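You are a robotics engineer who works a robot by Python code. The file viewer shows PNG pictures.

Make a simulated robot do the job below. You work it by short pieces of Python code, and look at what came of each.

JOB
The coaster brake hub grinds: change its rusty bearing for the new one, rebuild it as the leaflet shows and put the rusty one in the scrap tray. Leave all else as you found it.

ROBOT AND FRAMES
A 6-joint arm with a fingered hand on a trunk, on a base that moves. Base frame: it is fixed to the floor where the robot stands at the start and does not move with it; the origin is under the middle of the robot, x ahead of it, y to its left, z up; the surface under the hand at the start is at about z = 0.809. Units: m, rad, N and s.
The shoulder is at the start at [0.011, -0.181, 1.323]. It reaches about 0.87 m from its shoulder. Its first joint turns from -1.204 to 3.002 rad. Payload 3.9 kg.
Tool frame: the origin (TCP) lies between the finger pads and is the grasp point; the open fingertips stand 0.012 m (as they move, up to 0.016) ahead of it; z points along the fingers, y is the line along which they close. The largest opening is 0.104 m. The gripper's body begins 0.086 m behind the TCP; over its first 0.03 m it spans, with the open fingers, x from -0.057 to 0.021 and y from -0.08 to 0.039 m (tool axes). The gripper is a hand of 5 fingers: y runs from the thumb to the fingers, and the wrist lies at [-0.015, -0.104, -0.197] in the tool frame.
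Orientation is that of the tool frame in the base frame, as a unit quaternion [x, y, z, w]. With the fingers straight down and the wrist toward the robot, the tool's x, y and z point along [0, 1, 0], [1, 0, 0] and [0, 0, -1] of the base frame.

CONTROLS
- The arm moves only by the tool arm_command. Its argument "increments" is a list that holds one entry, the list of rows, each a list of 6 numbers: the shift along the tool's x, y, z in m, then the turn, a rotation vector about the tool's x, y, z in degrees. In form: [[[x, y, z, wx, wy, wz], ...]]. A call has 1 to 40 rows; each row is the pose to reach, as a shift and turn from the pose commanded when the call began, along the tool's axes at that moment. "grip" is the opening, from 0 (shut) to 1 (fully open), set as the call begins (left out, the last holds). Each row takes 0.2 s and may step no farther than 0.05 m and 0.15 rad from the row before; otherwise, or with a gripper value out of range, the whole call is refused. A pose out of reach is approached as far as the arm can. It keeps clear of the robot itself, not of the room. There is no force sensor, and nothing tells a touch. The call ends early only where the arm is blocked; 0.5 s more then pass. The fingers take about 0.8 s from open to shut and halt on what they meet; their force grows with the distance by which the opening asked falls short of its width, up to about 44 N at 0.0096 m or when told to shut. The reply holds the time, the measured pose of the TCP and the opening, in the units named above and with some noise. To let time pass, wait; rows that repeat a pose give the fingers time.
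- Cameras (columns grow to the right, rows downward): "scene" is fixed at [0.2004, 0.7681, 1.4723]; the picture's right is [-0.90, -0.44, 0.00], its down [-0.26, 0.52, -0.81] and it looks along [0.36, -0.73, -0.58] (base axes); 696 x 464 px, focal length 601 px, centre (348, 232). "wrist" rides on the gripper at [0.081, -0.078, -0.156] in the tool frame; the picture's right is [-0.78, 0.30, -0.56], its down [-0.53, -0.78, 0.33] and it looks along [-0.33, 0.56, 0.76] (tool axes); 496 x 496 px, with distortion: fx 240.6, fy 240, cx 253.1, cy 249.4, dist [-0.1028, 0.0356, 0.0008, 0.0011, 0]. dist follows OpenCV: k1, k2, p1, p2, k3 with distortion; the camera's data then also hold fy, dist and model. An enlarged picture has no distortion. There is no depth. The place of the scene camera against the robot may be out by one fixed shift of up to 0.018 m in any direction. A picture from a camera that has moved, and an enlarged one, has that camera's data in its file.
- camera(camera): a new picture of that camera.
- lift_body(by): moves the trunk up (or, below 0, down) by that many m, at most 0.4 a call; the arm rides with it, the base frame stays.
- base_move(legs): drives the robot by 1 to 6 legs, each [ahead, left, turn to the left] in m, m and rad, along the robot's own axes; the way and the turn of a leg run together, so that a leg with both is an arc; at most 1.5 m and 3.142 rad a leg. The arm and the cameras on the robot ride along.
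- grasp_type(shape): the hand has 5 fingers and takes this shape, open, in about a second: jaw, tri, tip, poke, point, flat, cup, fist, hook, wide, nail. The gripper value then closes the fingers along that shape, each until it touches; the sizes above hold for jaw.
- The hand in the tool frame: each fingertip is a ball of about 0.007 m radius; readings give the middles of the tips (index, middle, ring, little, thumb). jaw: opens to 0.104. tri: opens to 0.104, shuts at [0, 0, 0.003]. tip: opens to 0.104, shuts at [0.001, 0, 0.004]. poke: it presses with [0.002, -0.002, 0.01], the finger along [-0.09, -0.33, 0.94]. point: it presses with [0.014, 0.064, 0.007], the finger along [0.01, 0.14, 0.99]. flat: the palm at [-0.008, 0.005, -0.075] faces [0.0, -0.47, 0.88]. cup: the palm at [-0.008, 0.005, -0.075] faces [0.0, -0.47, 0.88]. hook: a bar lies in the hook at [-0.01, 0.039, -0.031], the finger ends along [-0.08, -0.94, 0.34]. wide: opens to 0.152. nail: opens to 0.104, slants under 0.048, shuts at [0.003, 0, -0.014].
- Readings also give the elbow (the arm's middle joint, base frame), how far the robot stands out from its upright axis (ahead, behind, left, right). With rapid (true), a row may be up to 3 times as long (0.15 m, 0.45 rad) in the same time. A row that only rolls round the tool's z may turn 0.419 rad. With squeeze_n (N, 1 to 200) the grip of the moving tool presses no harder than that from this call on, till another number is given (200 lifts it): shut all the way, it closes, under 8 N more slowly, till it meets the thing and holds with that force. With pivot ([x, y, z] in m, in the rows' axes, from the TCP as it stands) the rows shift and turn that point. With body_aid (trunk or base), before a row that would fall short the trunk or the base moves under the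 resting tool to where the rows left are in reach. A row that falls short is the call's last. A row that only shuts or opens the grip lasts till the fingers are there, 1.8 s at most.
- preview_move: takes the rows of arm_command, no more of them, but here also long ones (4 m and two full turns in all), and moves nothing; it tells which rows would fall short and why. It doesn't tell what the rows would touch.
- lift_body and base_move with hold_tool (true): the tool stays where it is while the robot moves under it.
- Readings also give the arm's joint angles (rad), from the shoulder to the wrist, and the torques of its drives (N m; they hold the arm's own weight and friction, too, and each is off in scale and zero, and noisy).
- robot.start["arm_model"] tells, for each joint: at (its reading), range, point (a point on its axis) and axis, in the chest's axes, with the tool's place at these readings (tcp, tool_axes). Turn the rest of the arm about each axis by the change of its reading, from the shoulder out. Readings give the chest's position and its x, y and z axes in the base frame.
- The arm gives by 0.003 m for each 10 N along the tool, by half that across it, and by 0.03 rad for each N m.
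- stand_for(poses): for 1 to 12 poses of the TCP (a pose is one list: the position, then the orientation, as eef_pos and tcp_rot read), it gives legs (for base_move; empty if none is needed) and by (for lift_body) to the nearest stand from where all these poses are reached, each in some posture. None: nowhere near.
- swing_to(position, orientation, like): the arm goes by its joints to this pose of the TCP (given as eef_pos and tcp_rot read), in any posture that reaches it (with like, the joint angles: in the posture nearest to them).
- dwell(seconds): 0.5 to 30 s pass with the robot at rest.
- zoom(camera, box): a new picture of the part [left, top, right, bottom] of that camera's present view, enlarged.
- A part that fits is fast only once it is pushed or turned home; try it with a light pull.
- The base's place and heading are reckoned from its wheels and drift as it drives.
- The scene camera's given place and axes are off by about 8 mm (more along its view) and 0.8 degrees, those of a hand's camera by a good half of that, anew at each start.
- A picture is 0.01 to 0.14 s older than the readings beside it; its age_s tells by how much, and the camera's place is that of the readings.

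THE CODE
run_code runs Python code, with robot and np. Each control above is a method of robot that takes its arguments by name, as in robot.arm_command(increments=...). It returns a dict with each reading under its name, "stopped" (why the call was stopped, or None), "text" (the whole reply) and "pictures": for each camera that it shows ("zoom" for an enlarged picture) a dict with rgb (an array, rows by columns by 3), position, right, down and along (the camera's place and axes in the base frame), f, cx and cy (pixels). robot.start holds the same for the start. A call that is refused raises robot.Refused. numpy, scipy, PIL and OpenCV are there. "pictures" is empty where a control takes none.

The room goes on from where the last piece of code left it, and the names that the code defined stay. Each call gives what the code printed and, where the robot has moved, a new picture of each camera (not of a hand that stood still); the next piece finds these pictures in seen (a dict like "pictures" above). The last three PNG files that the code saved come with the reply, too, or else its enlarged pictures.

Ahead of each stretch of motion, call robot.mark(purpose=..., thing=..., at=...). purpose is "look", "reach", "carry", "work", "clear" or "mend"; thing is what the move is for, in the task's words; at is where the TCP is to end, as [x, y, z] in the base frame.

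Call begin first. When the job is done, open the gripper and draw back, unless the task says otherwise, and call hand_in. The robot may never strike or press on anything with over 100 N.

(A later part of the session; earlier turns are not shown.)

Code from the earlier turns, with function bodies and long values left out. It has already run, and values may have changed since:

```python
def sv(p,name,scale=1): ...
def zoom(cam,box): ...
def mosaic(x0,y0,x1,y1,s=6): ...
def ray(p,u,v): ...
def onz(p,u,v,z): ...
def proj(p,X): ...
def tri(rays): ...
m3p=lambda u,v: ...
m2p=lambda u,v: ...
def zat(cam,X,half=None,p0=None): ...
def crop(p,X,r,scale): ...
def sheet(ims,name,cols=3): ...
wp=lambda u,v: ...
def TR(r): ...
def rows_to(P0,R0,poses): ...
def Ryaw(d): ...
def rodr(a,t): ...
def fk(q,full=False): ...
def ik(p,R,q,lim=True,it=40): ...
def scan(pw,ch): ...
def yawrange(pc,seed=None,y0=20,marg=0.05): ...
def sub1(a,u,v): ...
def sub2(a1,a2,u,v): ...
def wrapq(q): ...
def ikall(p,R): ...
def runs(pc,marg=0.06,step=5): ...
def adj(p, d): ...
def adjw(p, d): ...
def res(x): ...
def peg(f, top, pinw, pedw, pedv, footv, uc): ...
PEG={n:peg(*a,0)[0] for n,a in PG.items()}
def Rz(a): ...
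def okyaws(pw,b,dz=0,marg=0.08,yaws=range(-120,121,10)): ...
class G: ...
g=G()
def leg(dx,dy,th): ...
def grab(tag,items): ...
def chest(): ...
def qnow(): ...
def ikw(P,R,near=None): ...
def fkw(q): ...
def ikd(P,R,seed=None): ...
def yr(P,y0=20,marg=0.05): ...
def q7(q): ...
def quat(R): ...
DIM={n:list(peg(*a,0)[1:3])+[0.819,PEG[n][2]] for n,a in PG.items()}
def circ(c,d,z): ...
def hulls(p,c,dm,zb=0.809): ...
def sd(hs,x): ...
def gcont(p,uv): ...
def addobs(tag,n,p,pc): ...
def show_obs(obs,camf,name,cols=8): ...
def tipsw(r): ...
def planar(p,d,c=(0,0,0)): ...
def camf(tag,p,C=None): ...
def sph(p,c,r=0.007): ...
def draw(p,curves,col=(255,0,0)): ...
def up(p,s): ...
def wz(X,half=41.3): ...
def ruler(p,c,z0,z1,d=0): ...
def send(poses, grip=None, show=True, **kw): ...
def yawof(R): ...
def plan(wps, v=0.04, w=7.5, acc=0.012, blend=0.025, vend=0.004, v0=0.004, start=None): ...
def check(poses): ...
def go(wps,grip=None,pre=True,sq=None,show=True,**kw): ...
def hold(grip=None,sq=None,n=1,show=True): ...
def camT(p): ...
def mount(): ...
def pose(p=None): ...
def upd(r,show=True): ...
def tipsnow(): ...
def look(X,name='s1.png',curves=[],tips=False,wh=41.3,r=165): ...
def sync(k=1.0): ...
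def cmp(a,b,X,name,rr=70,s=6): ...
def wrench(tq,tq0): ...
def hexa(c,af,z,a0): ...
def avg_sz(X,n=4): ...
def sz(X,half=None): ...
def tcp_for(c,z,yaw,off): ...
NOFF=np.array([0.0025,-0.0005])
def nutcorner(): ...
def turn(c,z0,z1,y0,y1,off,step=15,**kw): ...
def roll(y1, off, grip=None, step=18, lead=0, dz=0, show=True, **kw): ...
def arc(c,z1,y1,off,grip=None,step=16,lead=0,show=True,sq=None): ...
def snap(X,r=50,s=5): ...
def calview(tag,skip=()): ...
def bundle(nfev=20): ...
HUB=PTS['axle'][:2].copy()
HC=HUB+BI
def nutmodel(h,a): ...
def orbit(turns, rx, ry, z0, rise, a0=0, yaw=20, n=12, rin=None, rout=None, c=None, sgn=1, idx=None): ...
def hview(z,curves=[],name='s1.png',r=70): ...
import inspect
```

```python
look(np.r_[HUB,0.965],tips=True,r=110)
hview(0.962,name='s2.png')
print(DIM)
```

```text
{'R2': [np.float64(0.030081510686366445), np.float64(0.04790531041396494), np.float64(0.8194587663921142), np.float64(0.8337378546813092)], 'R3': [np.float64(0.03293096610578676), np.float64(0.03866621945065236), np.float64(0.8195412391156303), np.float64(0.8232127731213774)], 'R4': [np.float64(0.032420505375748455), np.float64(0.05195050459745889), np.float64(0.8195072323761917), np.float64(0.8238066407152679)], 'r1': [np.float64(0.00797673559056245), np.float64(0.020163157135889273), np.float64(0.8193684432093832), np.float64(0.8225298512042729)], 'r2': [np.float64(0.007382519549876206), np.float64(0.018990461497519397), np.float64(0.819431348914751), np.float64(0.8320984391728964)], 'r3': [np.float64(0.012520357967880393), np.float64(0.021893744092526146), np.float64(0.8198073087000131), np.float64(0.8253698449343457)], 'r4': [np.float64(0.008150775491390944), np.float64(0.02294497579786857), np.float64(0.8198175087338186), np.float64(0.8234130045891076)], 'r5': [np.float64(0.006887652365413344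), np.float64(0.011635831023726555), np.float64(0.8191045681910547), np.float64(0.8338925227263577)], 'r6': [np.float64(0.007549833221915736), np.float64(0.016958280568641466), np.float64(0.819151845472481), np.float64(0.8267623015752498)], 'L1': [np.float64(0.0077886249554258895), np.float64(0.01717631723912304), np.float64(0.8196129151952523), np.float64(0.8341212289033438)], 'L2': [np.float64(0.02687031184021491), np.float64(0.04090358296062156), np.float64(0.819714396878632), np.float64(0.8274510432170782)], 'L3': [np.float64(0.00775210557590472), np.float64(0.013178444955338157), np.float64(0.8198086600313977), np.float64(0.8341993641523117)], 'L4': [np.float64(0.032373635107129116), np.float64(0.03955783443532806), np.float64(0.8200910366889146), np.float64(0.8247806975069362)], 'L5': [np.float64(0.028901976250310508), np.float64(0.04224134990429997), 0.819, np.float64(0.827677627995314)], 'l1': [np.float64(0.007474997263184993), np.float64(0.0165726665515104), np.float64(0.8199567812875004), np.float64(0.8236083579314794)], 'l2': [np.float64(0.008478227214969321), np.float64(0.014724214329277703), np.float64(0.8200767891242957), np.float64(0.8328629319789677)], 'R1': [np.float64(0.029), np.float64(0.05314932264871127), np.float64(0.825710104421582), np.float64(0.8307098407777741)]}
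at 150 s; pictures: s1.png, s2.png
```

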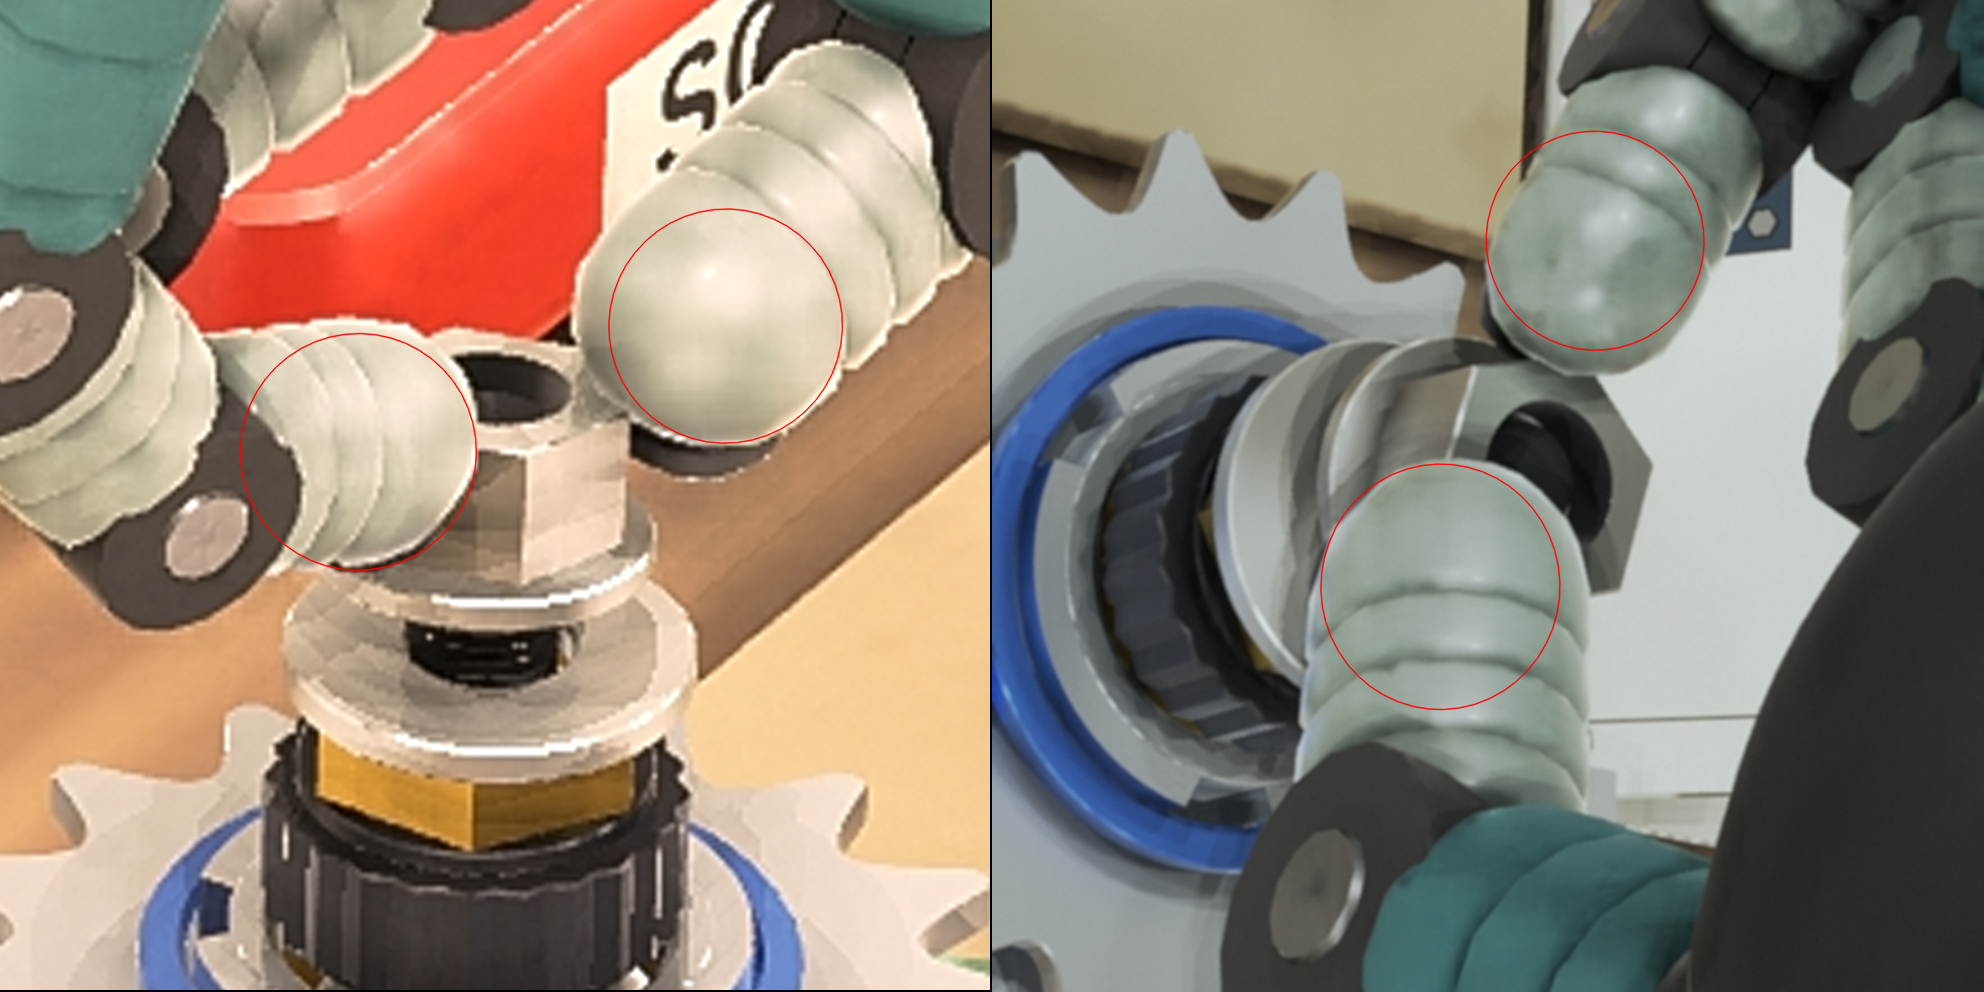

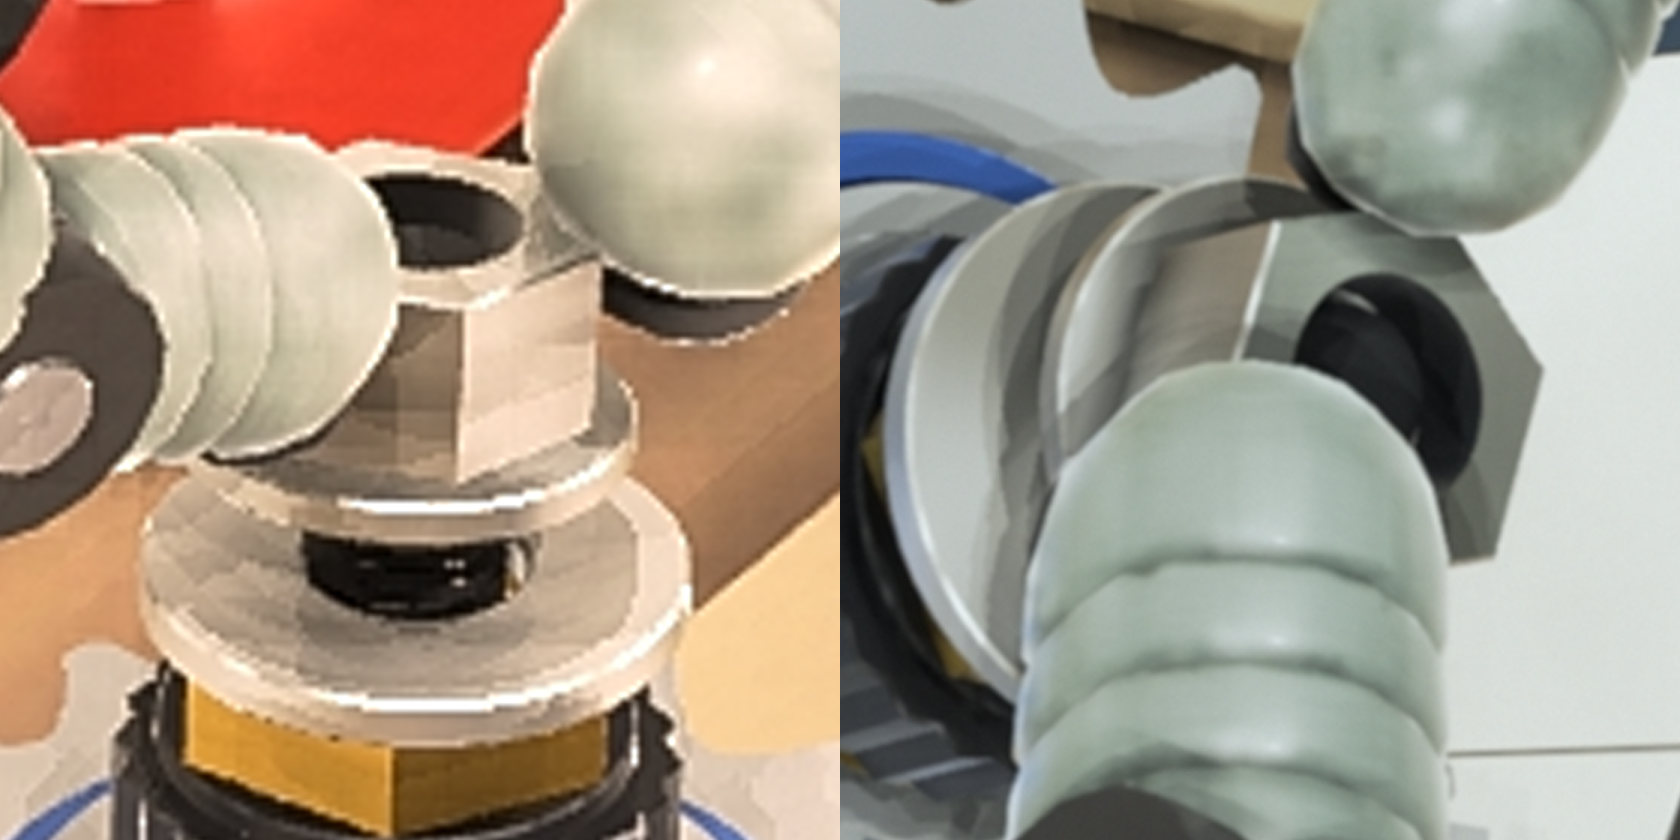

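```python
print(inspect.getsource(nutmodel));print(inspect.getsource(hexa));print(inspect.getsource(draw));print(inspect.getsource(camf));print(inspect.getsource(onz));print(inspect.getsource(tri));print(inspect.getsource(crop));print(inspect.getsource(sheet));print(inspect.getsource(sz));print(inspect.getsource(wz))
X=np.r_[HUB,0.962];r=70
p=crop(camf('S',sz(X)),X,r,420/r);w=crop(camf('w',wz(X)),X,2*r,210/r)
# corners of the top face in the scene view
for uv in [(465,309),(598,260)]:
    for z in (0.972,0.973,0.974):
        Q=onz(p,uv,z);d=Q[:2]-HUB;print(uv,z,np.hypot(*d)*1e3,np.degrees(np.arctan2(d[1],d[0])))
for uv in [(1280-840,222),(1542-840,370),(1497-840,556)]:
    for z in (0.972,0.973,0.974):
        Q=onz(w,uv,z);d=Q[:2]-HUB;print(uv,z,np.hypot(*d)*1e3,np.degrees(np.arctan2(d[1],d[0])))
```

```text
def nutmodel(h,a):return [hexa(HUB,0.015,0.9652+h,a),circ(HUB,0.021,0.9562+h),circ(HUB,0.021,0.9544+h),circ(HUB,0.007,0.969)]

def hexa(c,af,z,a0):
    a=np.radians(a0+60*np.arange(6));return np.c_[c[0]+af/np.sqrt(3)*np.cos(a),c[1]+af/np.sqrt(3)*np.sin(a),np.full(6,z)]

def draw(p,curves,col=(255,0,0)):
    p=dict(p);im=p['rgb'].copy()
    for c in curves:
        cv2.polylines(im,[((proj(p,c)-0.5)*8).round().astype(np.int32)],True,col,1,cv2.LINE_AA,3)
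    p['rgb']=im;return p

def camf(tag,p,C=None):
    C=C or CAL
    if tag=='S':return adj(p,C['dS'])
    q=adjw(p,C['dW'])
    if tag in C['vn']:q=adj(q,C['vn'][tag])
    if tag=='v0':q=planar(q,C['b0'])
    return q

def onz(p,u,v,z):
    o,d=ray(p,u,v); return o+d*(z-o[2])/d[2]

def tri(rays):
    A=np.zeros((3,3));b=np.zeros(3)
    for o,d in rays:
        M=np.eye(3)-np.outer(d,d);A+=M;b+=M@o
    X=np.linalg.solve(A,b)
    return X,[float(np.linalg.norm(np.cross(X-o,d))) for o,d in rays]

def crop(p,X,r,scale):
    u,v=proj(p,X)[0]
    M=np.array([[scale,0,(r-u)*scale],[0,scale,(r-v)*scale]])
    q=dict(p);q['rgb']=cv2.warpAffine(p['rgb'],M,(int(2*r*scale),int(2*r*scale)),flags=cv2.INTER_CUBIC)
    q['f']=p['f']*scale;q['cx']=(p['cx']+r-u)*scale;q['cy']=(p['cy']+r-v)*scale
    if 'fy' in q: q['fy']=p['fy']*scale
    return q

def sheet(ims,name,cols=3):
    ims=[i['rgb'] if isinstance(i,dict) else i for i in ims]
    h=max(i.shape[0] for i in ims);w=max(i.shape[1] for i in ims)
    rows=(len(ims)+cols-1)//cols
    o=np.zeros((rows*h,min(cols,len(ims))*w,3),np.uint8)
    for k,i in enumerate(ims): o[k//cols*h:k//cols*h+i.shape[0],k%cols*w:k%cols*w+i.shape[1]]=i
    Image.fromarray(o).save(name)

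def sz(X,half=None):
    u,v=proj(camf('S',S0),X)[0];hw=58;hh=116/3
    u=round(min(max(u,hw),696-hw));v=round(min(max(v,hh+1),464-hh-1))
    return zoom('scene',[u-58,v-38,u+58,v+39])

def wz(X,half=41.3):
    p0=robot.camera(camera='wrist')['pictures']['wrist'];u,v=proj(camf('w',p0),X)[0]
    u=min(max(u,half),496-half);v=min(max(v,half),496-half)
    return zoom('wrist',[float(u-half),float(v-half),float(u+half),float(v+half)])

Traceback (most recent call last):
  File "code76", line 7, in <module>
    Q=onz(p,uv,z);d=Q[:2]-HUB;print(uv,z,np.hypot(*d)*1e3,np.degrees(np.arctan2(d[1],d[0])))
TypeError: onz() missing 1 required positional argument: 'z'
at 150 s; pictures: 574_zoom.png, 576_zoom.png
```

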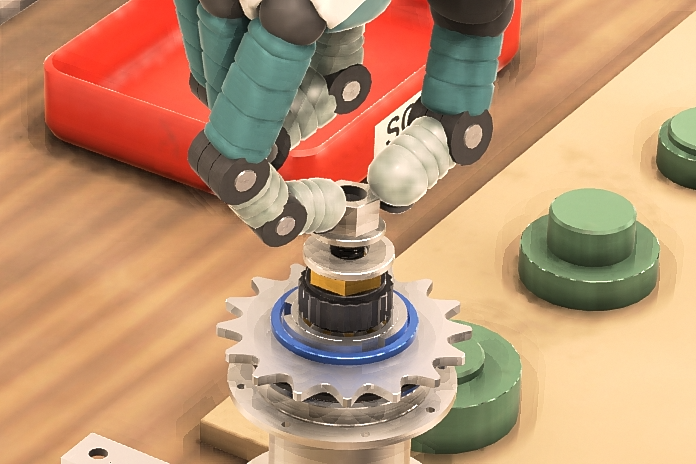

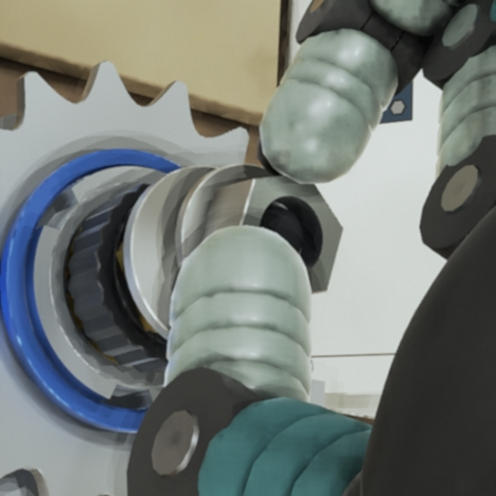

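```python
for uv in [(465,309),(598,260)]:
    for z in (0.972,0.973,0.974):
        Q=onz(p,*uv,z);d=Q[:2]-HUB;print(uv,z,np.hypot(*d)*1e3,np.degrees(np.arctan2(d[1],d[0])))
for uv in [(1280-840,222),(1542-840,370),(1497-840,556)]:
    for z in (0.972,0.973,0.974):
        Q=onz(w,*uv,z);d=Q[:2]-HUB;print(uv,z,np.hypot(*d)*1e3,np.degrees(np.arctan2(d[1],d[0])))
sheet([draw(p,nutmodel(0.007,50)),draw(w,nutmodel(0.007,50))],'s1.png')
```

```text
(465, 309) 0.972 7.013428218899118 128.60626220160773
(465, 309) 0.973 8.611184628142098 125.7486964651949
(465, 309) 0.974 10.223642384871116 123.78883410821037
(598, 260) 0.972 8.00120955357481 -172.09052984916283
(598, 260) 0.973 8.583138552749558 177.1947545599285
(598, 260) 0.974 9.422731578091732 168.11140753450266
(440, 222) 0.972 7.913602635209795 130.14901621782323
(440, 222) 0.973 8.166633892406711 135.12174107570797
(440, 222) 0.974 8.477250346371003 139.7630810452581
(702, 370) 0.972 7.9908605906204615 4.320603293988087
(702, 370) 0.973 7.201589576385248 2.8122310990001083
(702, 370) 0.974 6.41853502089807 0.9342390184395211
(657, 556) 0.972 8.768370458070395 -57.29562642867745
(657, 556) 0.973 8.556109489166372 -62.242797936312044
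(657, 556) 0.974 8.410574441365188 -67.40098679995505
at 150 s; pictures: s1.png
```

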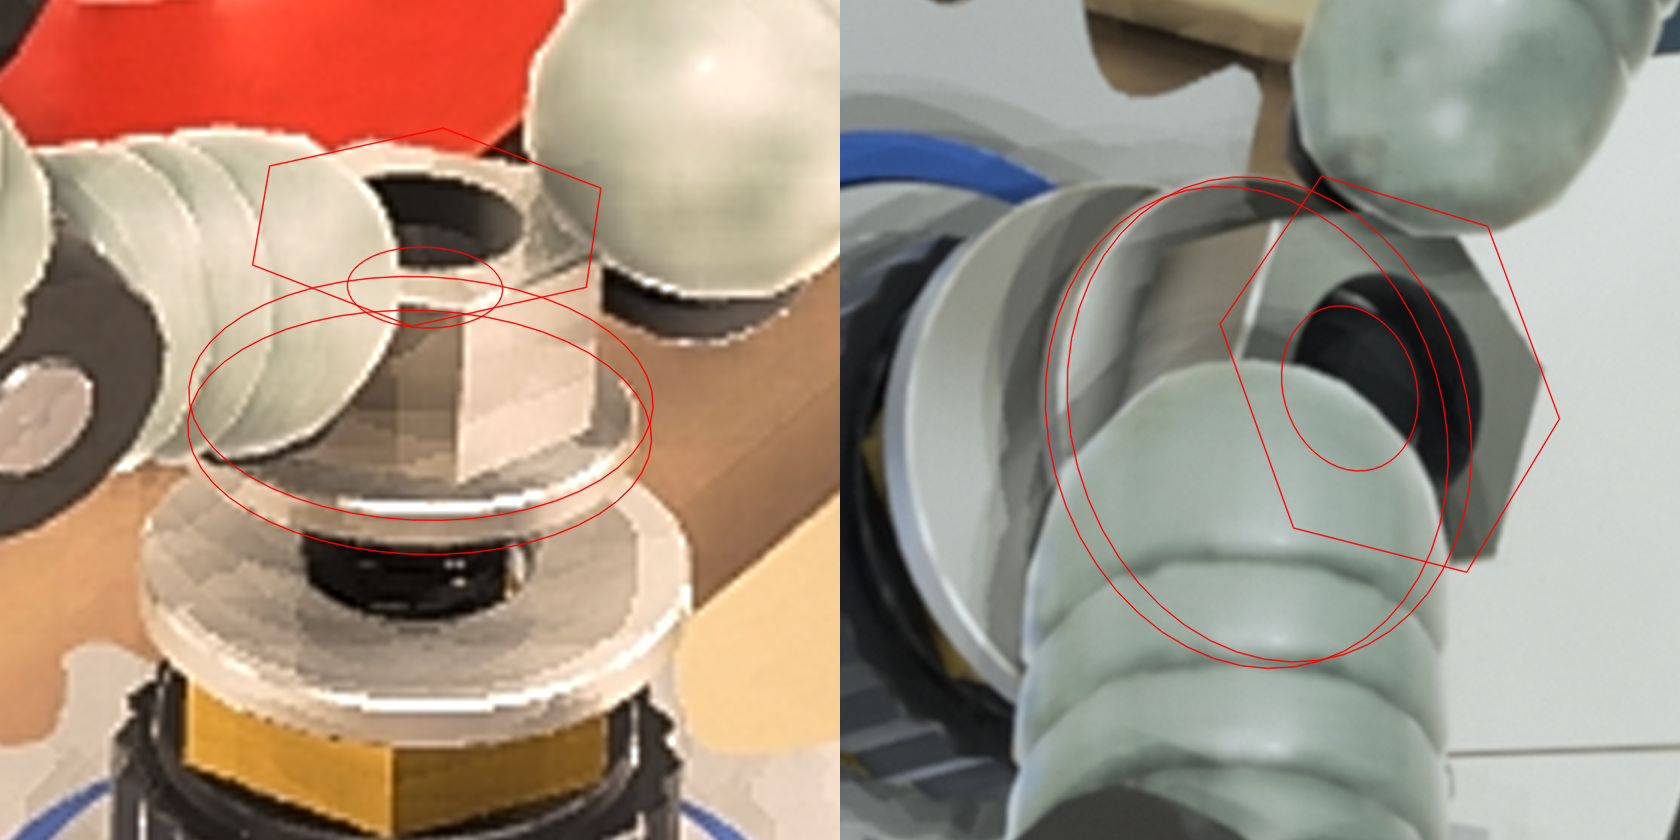

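```python
robot.mark(purpose='mend',thing='axle nut',at=[float(HC[0]),float(HC[1]),0.9575])
send([(g.P-[0,0,0.002],g.R),(g.P-[0,0,0.0037],g.R)],show=False)
arc(HC,0.9575,38,NOFF,grip=0.22,lead=1,step=9)
look(np.r_[HUB,0.963],tips=True,r=110)
hview(0.962,nutmodel(0.004,4),name='s2.png')
```

```text
t 152.7  pos [0.5146 0.0152 0.9576] yaw 38.2 err [-0.5  0.4  0.1] [ 0.45 -0.09  0.19] w 0.0233 tq [7.1, 7.5, 6.66, -0.34, 0.81, -0.15] tips [[3.4, 18.8, -14.0], [-9.1, -3.1, -46.4], [2.2, -19.6, -14.7]]
at 153 s; pictures: scene, wrist, s1.png, s2.png
```

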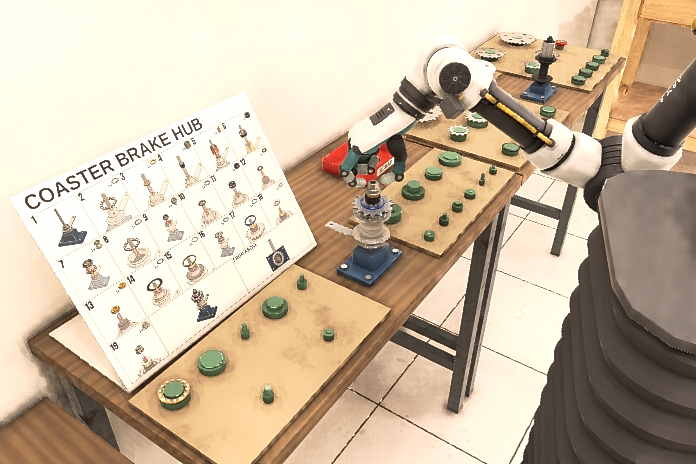

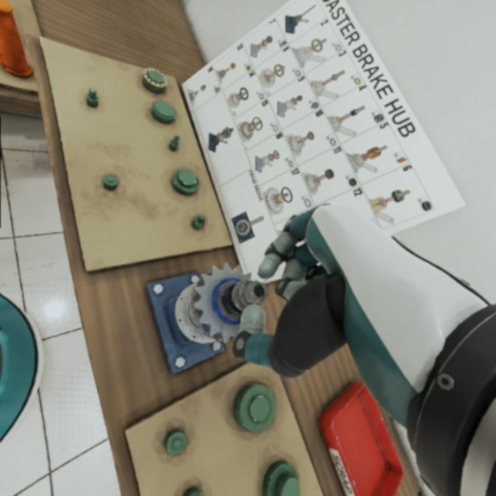

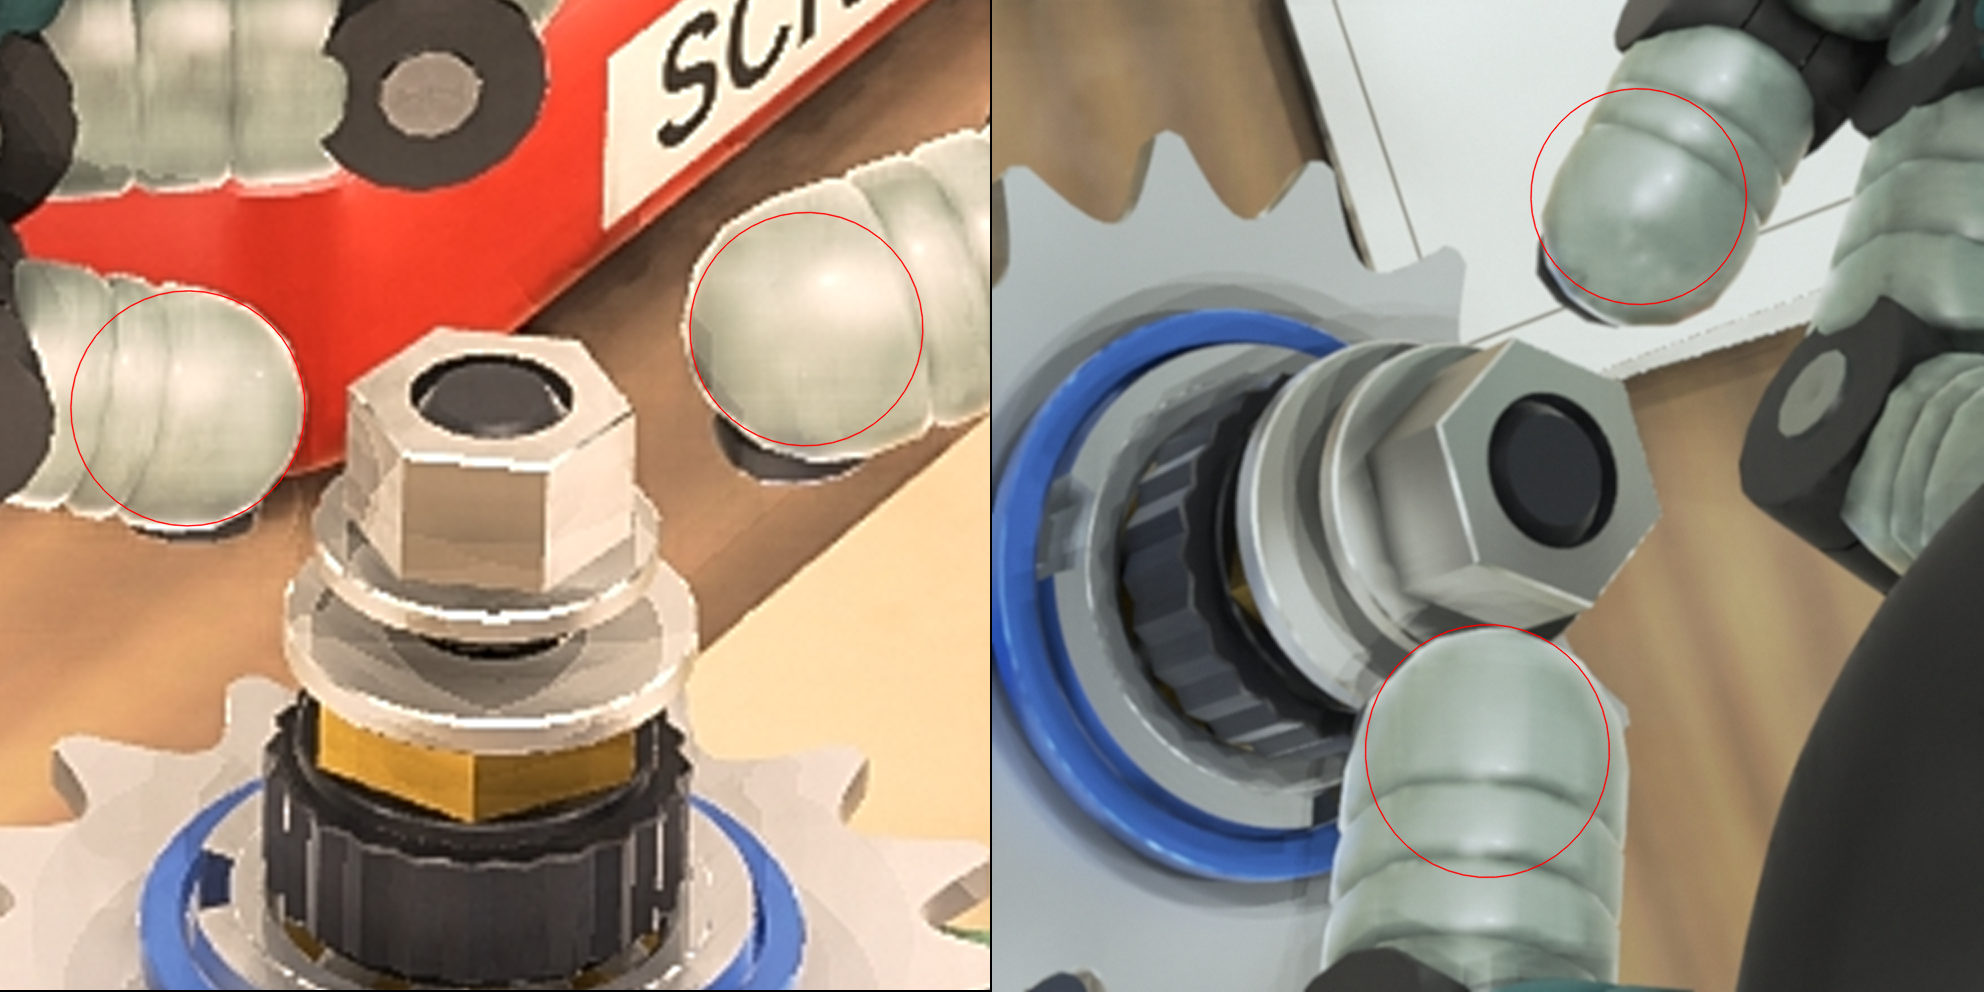

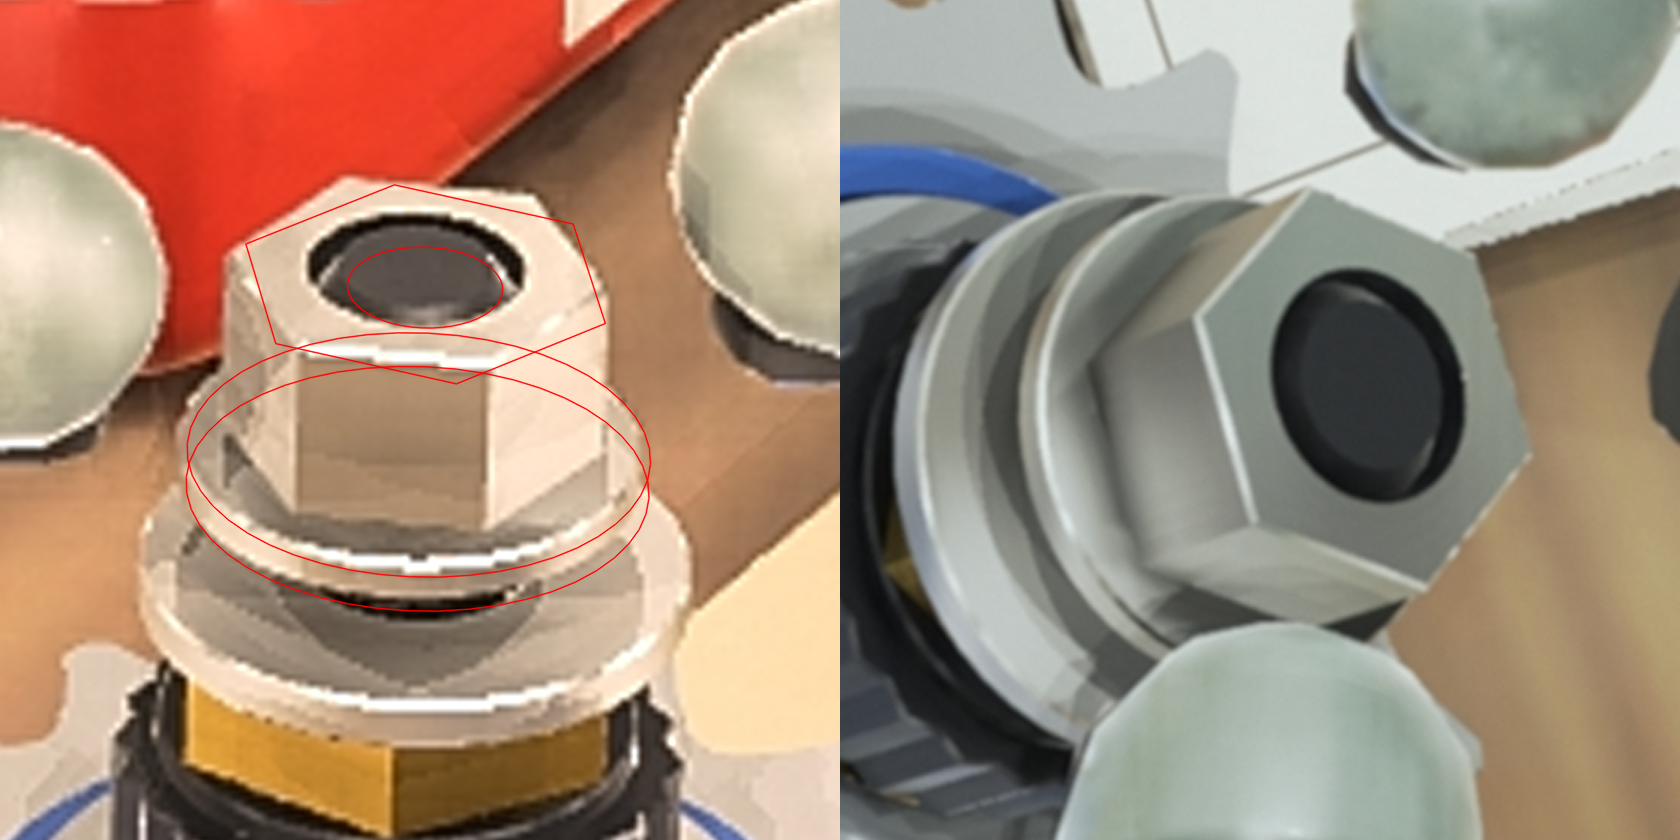

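```python
arc(HC,0.9575,51,NOFF,step=9,show=False)
hold(0,12)
robot.mark(purpose='carry',thing='axle nut',at=[float(PEG['r2'][0]),float(PEG['r2'][1]),0.82])
arc(HC,0.9665,62,NOFF,step=4)
look(np.r_[HUB,0.968],tips=True,r=110)
```

```text
t 154.7  pos [0.5156 0.017  0.9583] yaw 51.1 err [0.2 1.8 0.8] [ 0.05 -0.06  0.08] w 0.0113 tq [7.2, 8.25, 6.71, -0.01, 0.36, -0.05] tips [[4.0, 12.4, -14.5], [-7.7, -4.3, -49.1], [3.0, -13.3, -15.7]]
t 156.0  pos [0.5165 0.0178 0.9668] yaw 61.9 err [0.8 2.1 0.3] [ 0.23  0.17 -0.06] w 0.0076 tq [7.65, 9.76, 5.82, -0.11, -0.32, -0.03] tips [[5.4, 10.3, -12.9], [-7.9, -2.5, -57.5], [3.6, -12.6, -14.9]]
at 156 s; pictures: scene, wrist, s1.png
```

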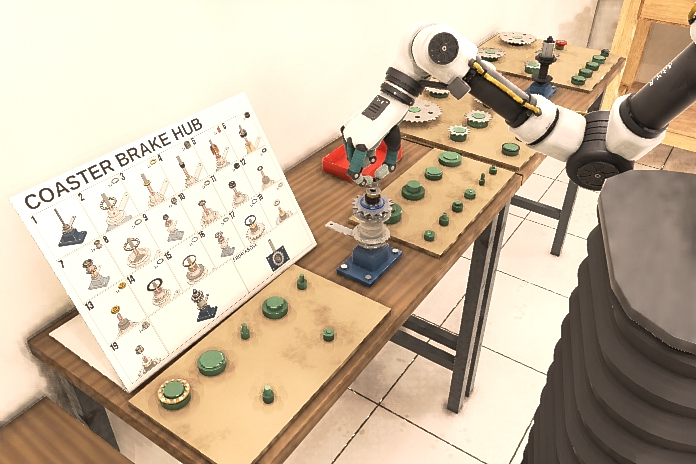

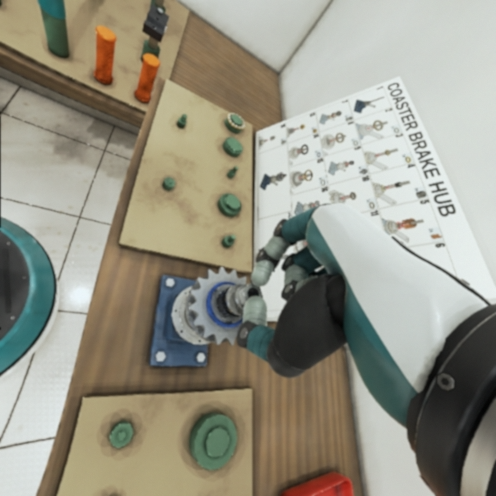

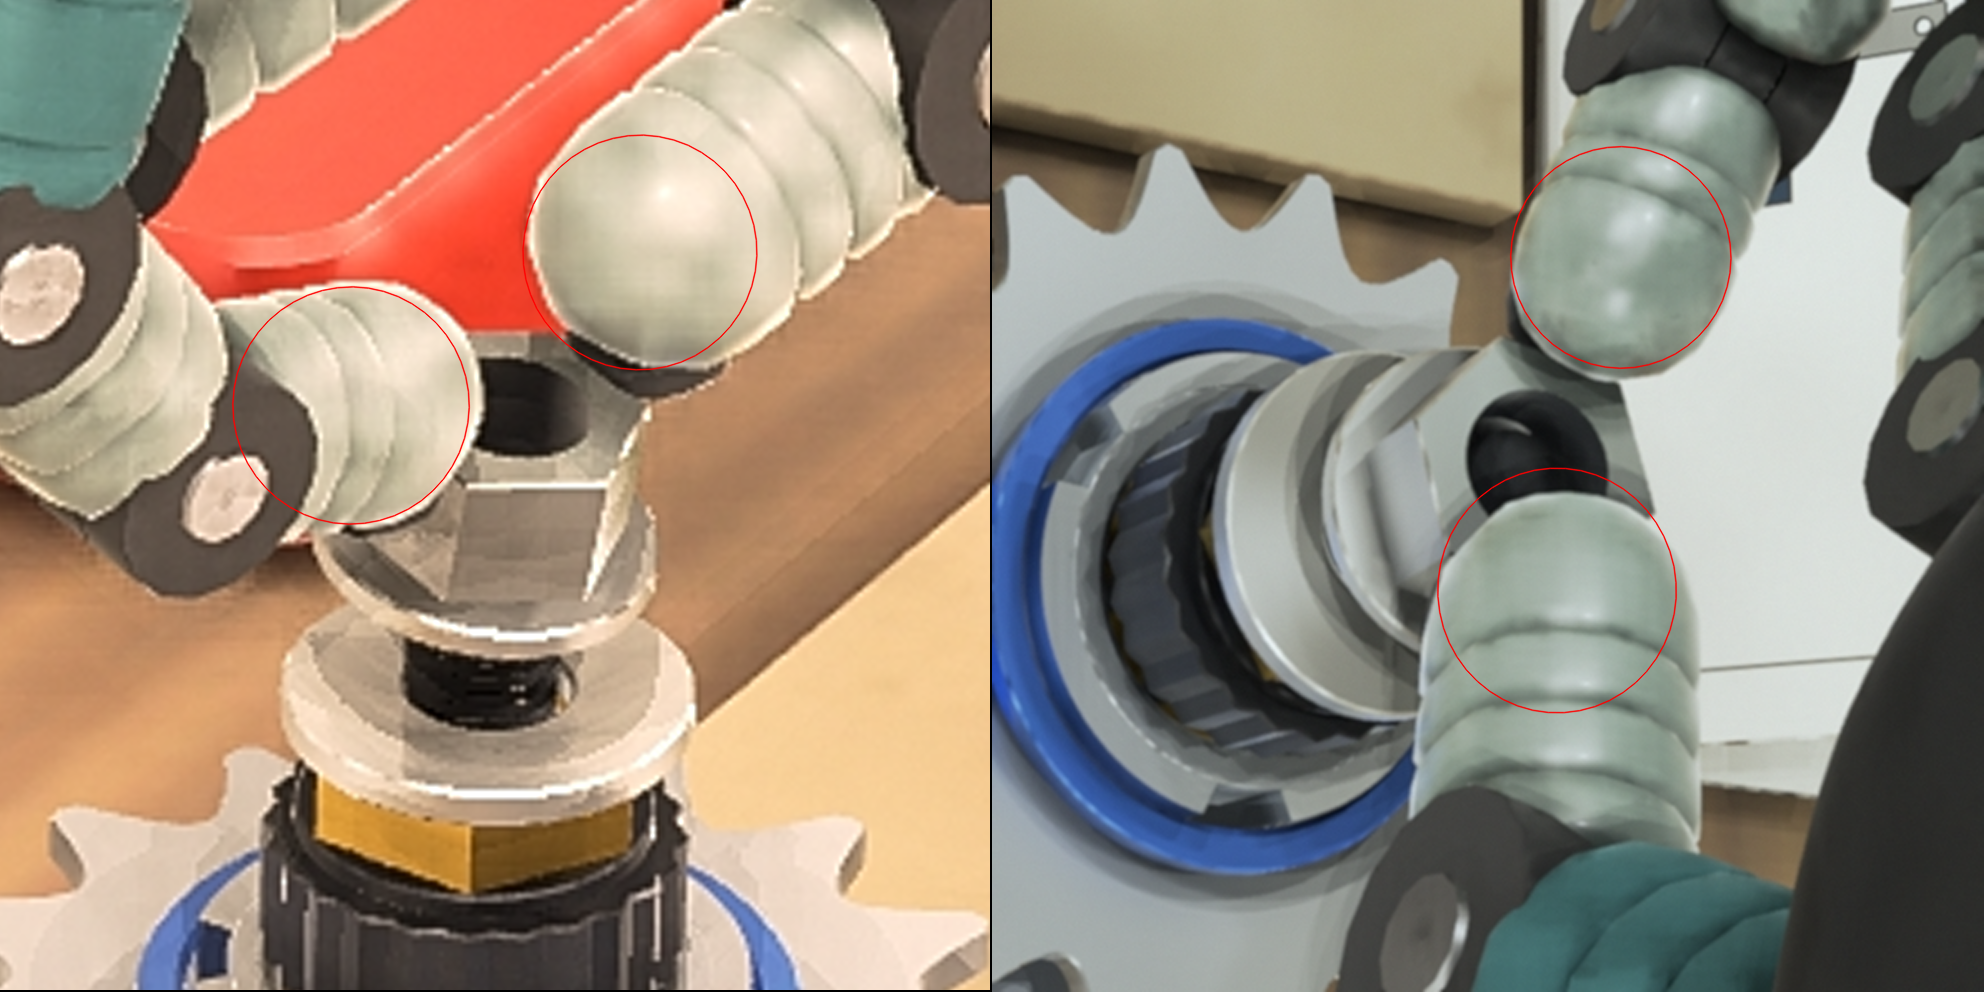

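```python
robot.mark(purpose='mend',thing='axle nut',at=[float(HC[0]),float(HC[1]),0.9505])
arc(HC,0.9635,58,NOFF,step=9,show=False)
send([(g.P,g.R)]*2+plan([(*tcp_for(HC,0.9505,50,NOFF),50)],v=0.006),grip=0.29)
look(np.r_[HUB,0.960],tips=True,r=130)
hview(0.962,nutmodel(0.004,20),name='s2.png')
```

```text
t 159.0  pos [0.5152 0.0159 0.9509] yaw 50.0 err [-0.2  0.7  0.4] [ 0.29  0.28 -0.02] w 0.0303 tq [7.24, 7.01, 6.89, -0.34, 0.65, -0.06] tips [[1.5, 22.7, -12.7], [-7.2, -3.6, -47.7], [2.5, -23.6, -15.0]]
at 159 s; pictures: scene, wrist, s1.png, s2.png
```

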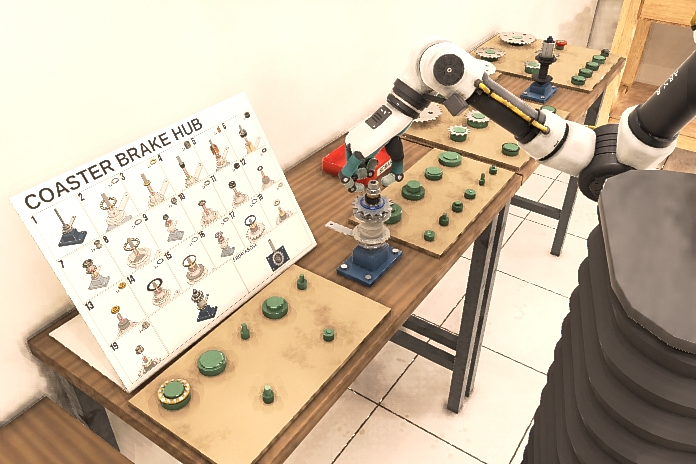

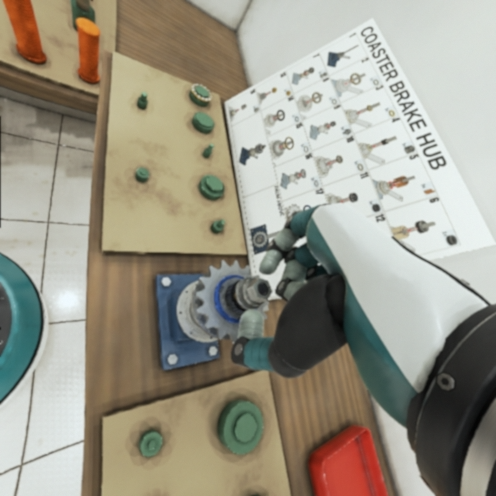

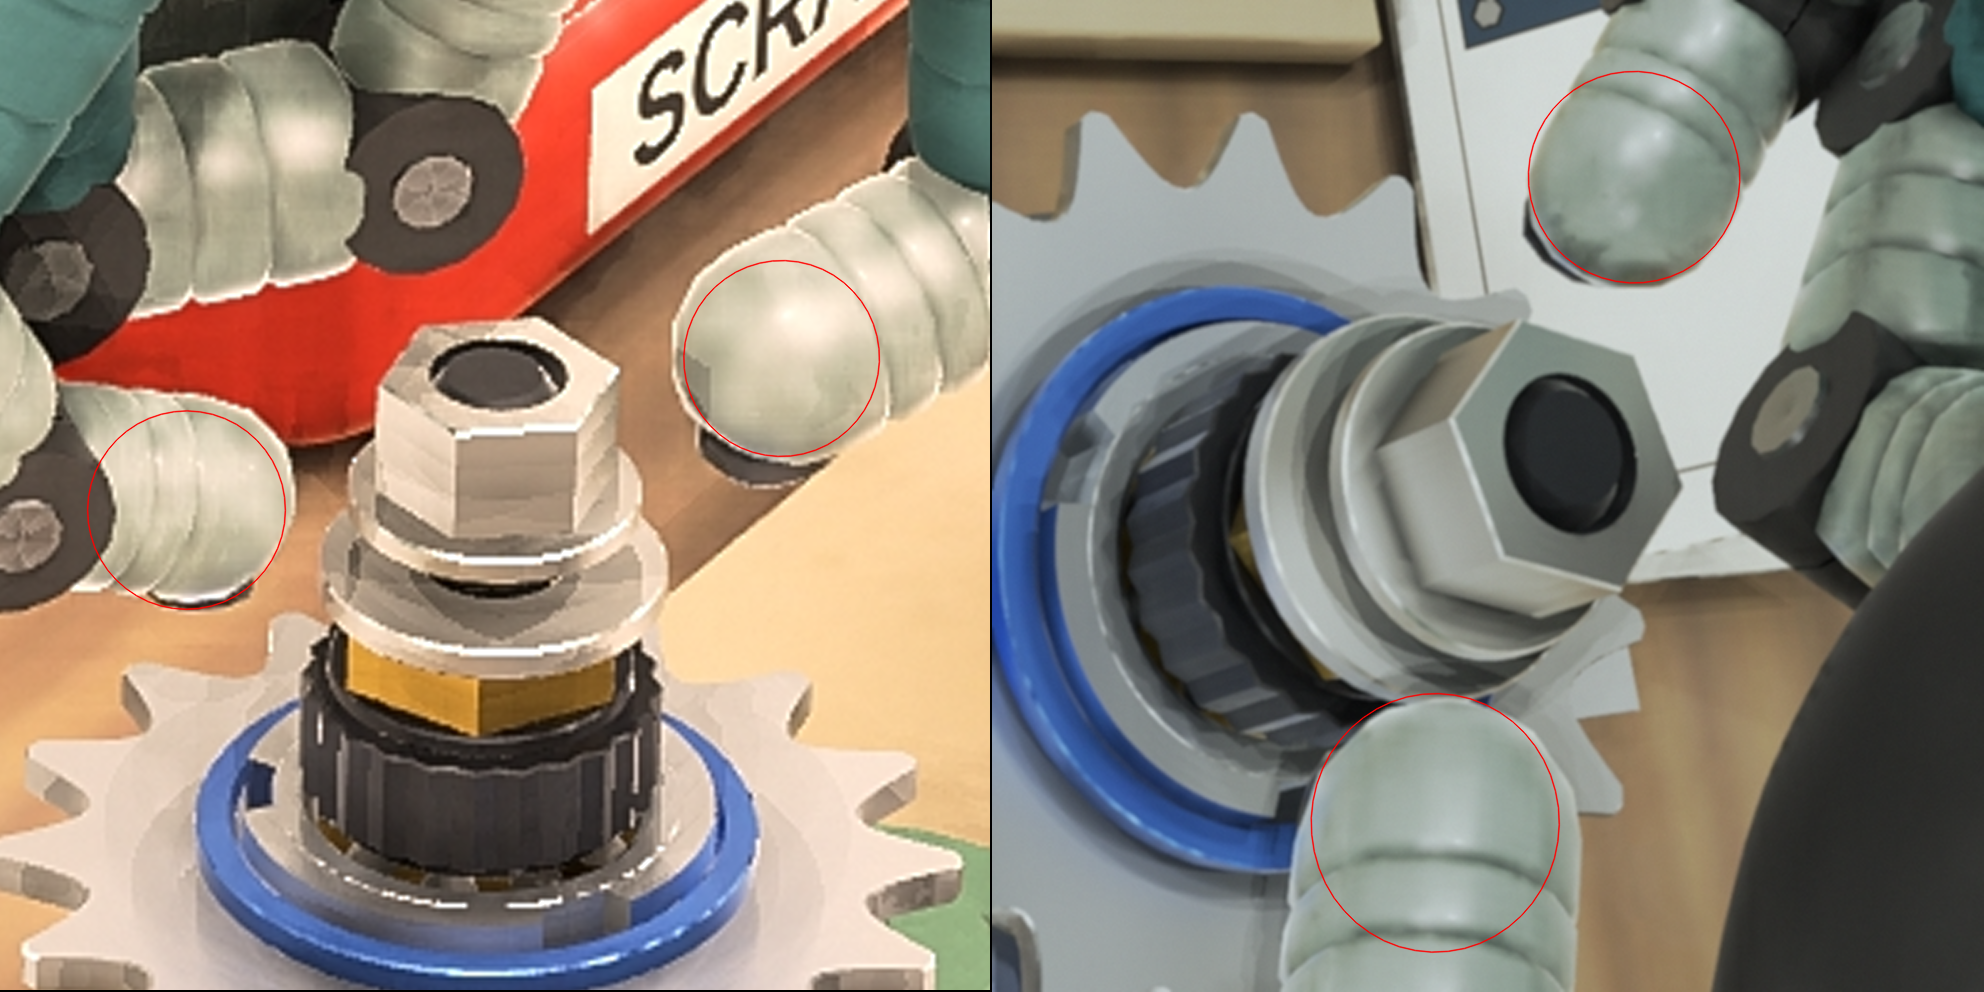

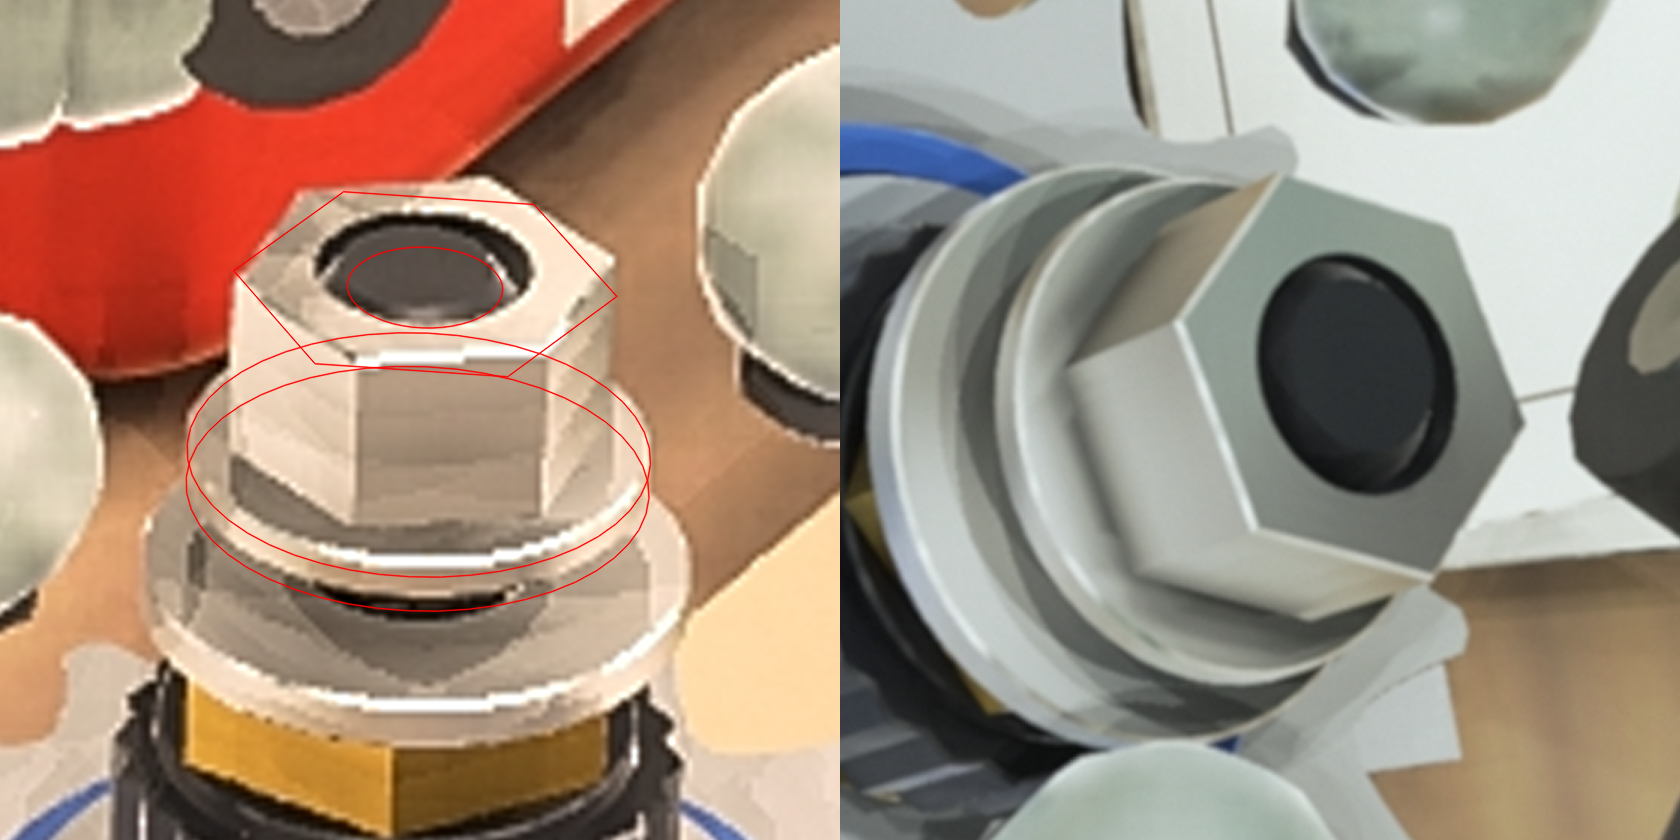

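```python
robot.mark(purpose='reach',thing='axle nut',at=[float(HC[0]),float(HC[1]),0.9505])
arc(HC,0.9505,63,NOFF,step=9,show=False)
hold(0,6)
look(np.r_[HUB,0.960],tips=True,r=130)
```

```text
t 161.3  pos [0.516  0.0174 0.951 ] yaw 63.1 err [0.4 1.7 0.5] [-0.16  0.06  0.07] w 0.0142 tq [7.05, 8.56, 5.51, -0.11, 0.2, -0.1] tips [[3.4, 14.1, -13.0], [-7.7, -4.0, -52.9], [1.5, -15.8, -15.2]]
at 161 s; pictures: scene, wrist, s1.png
```

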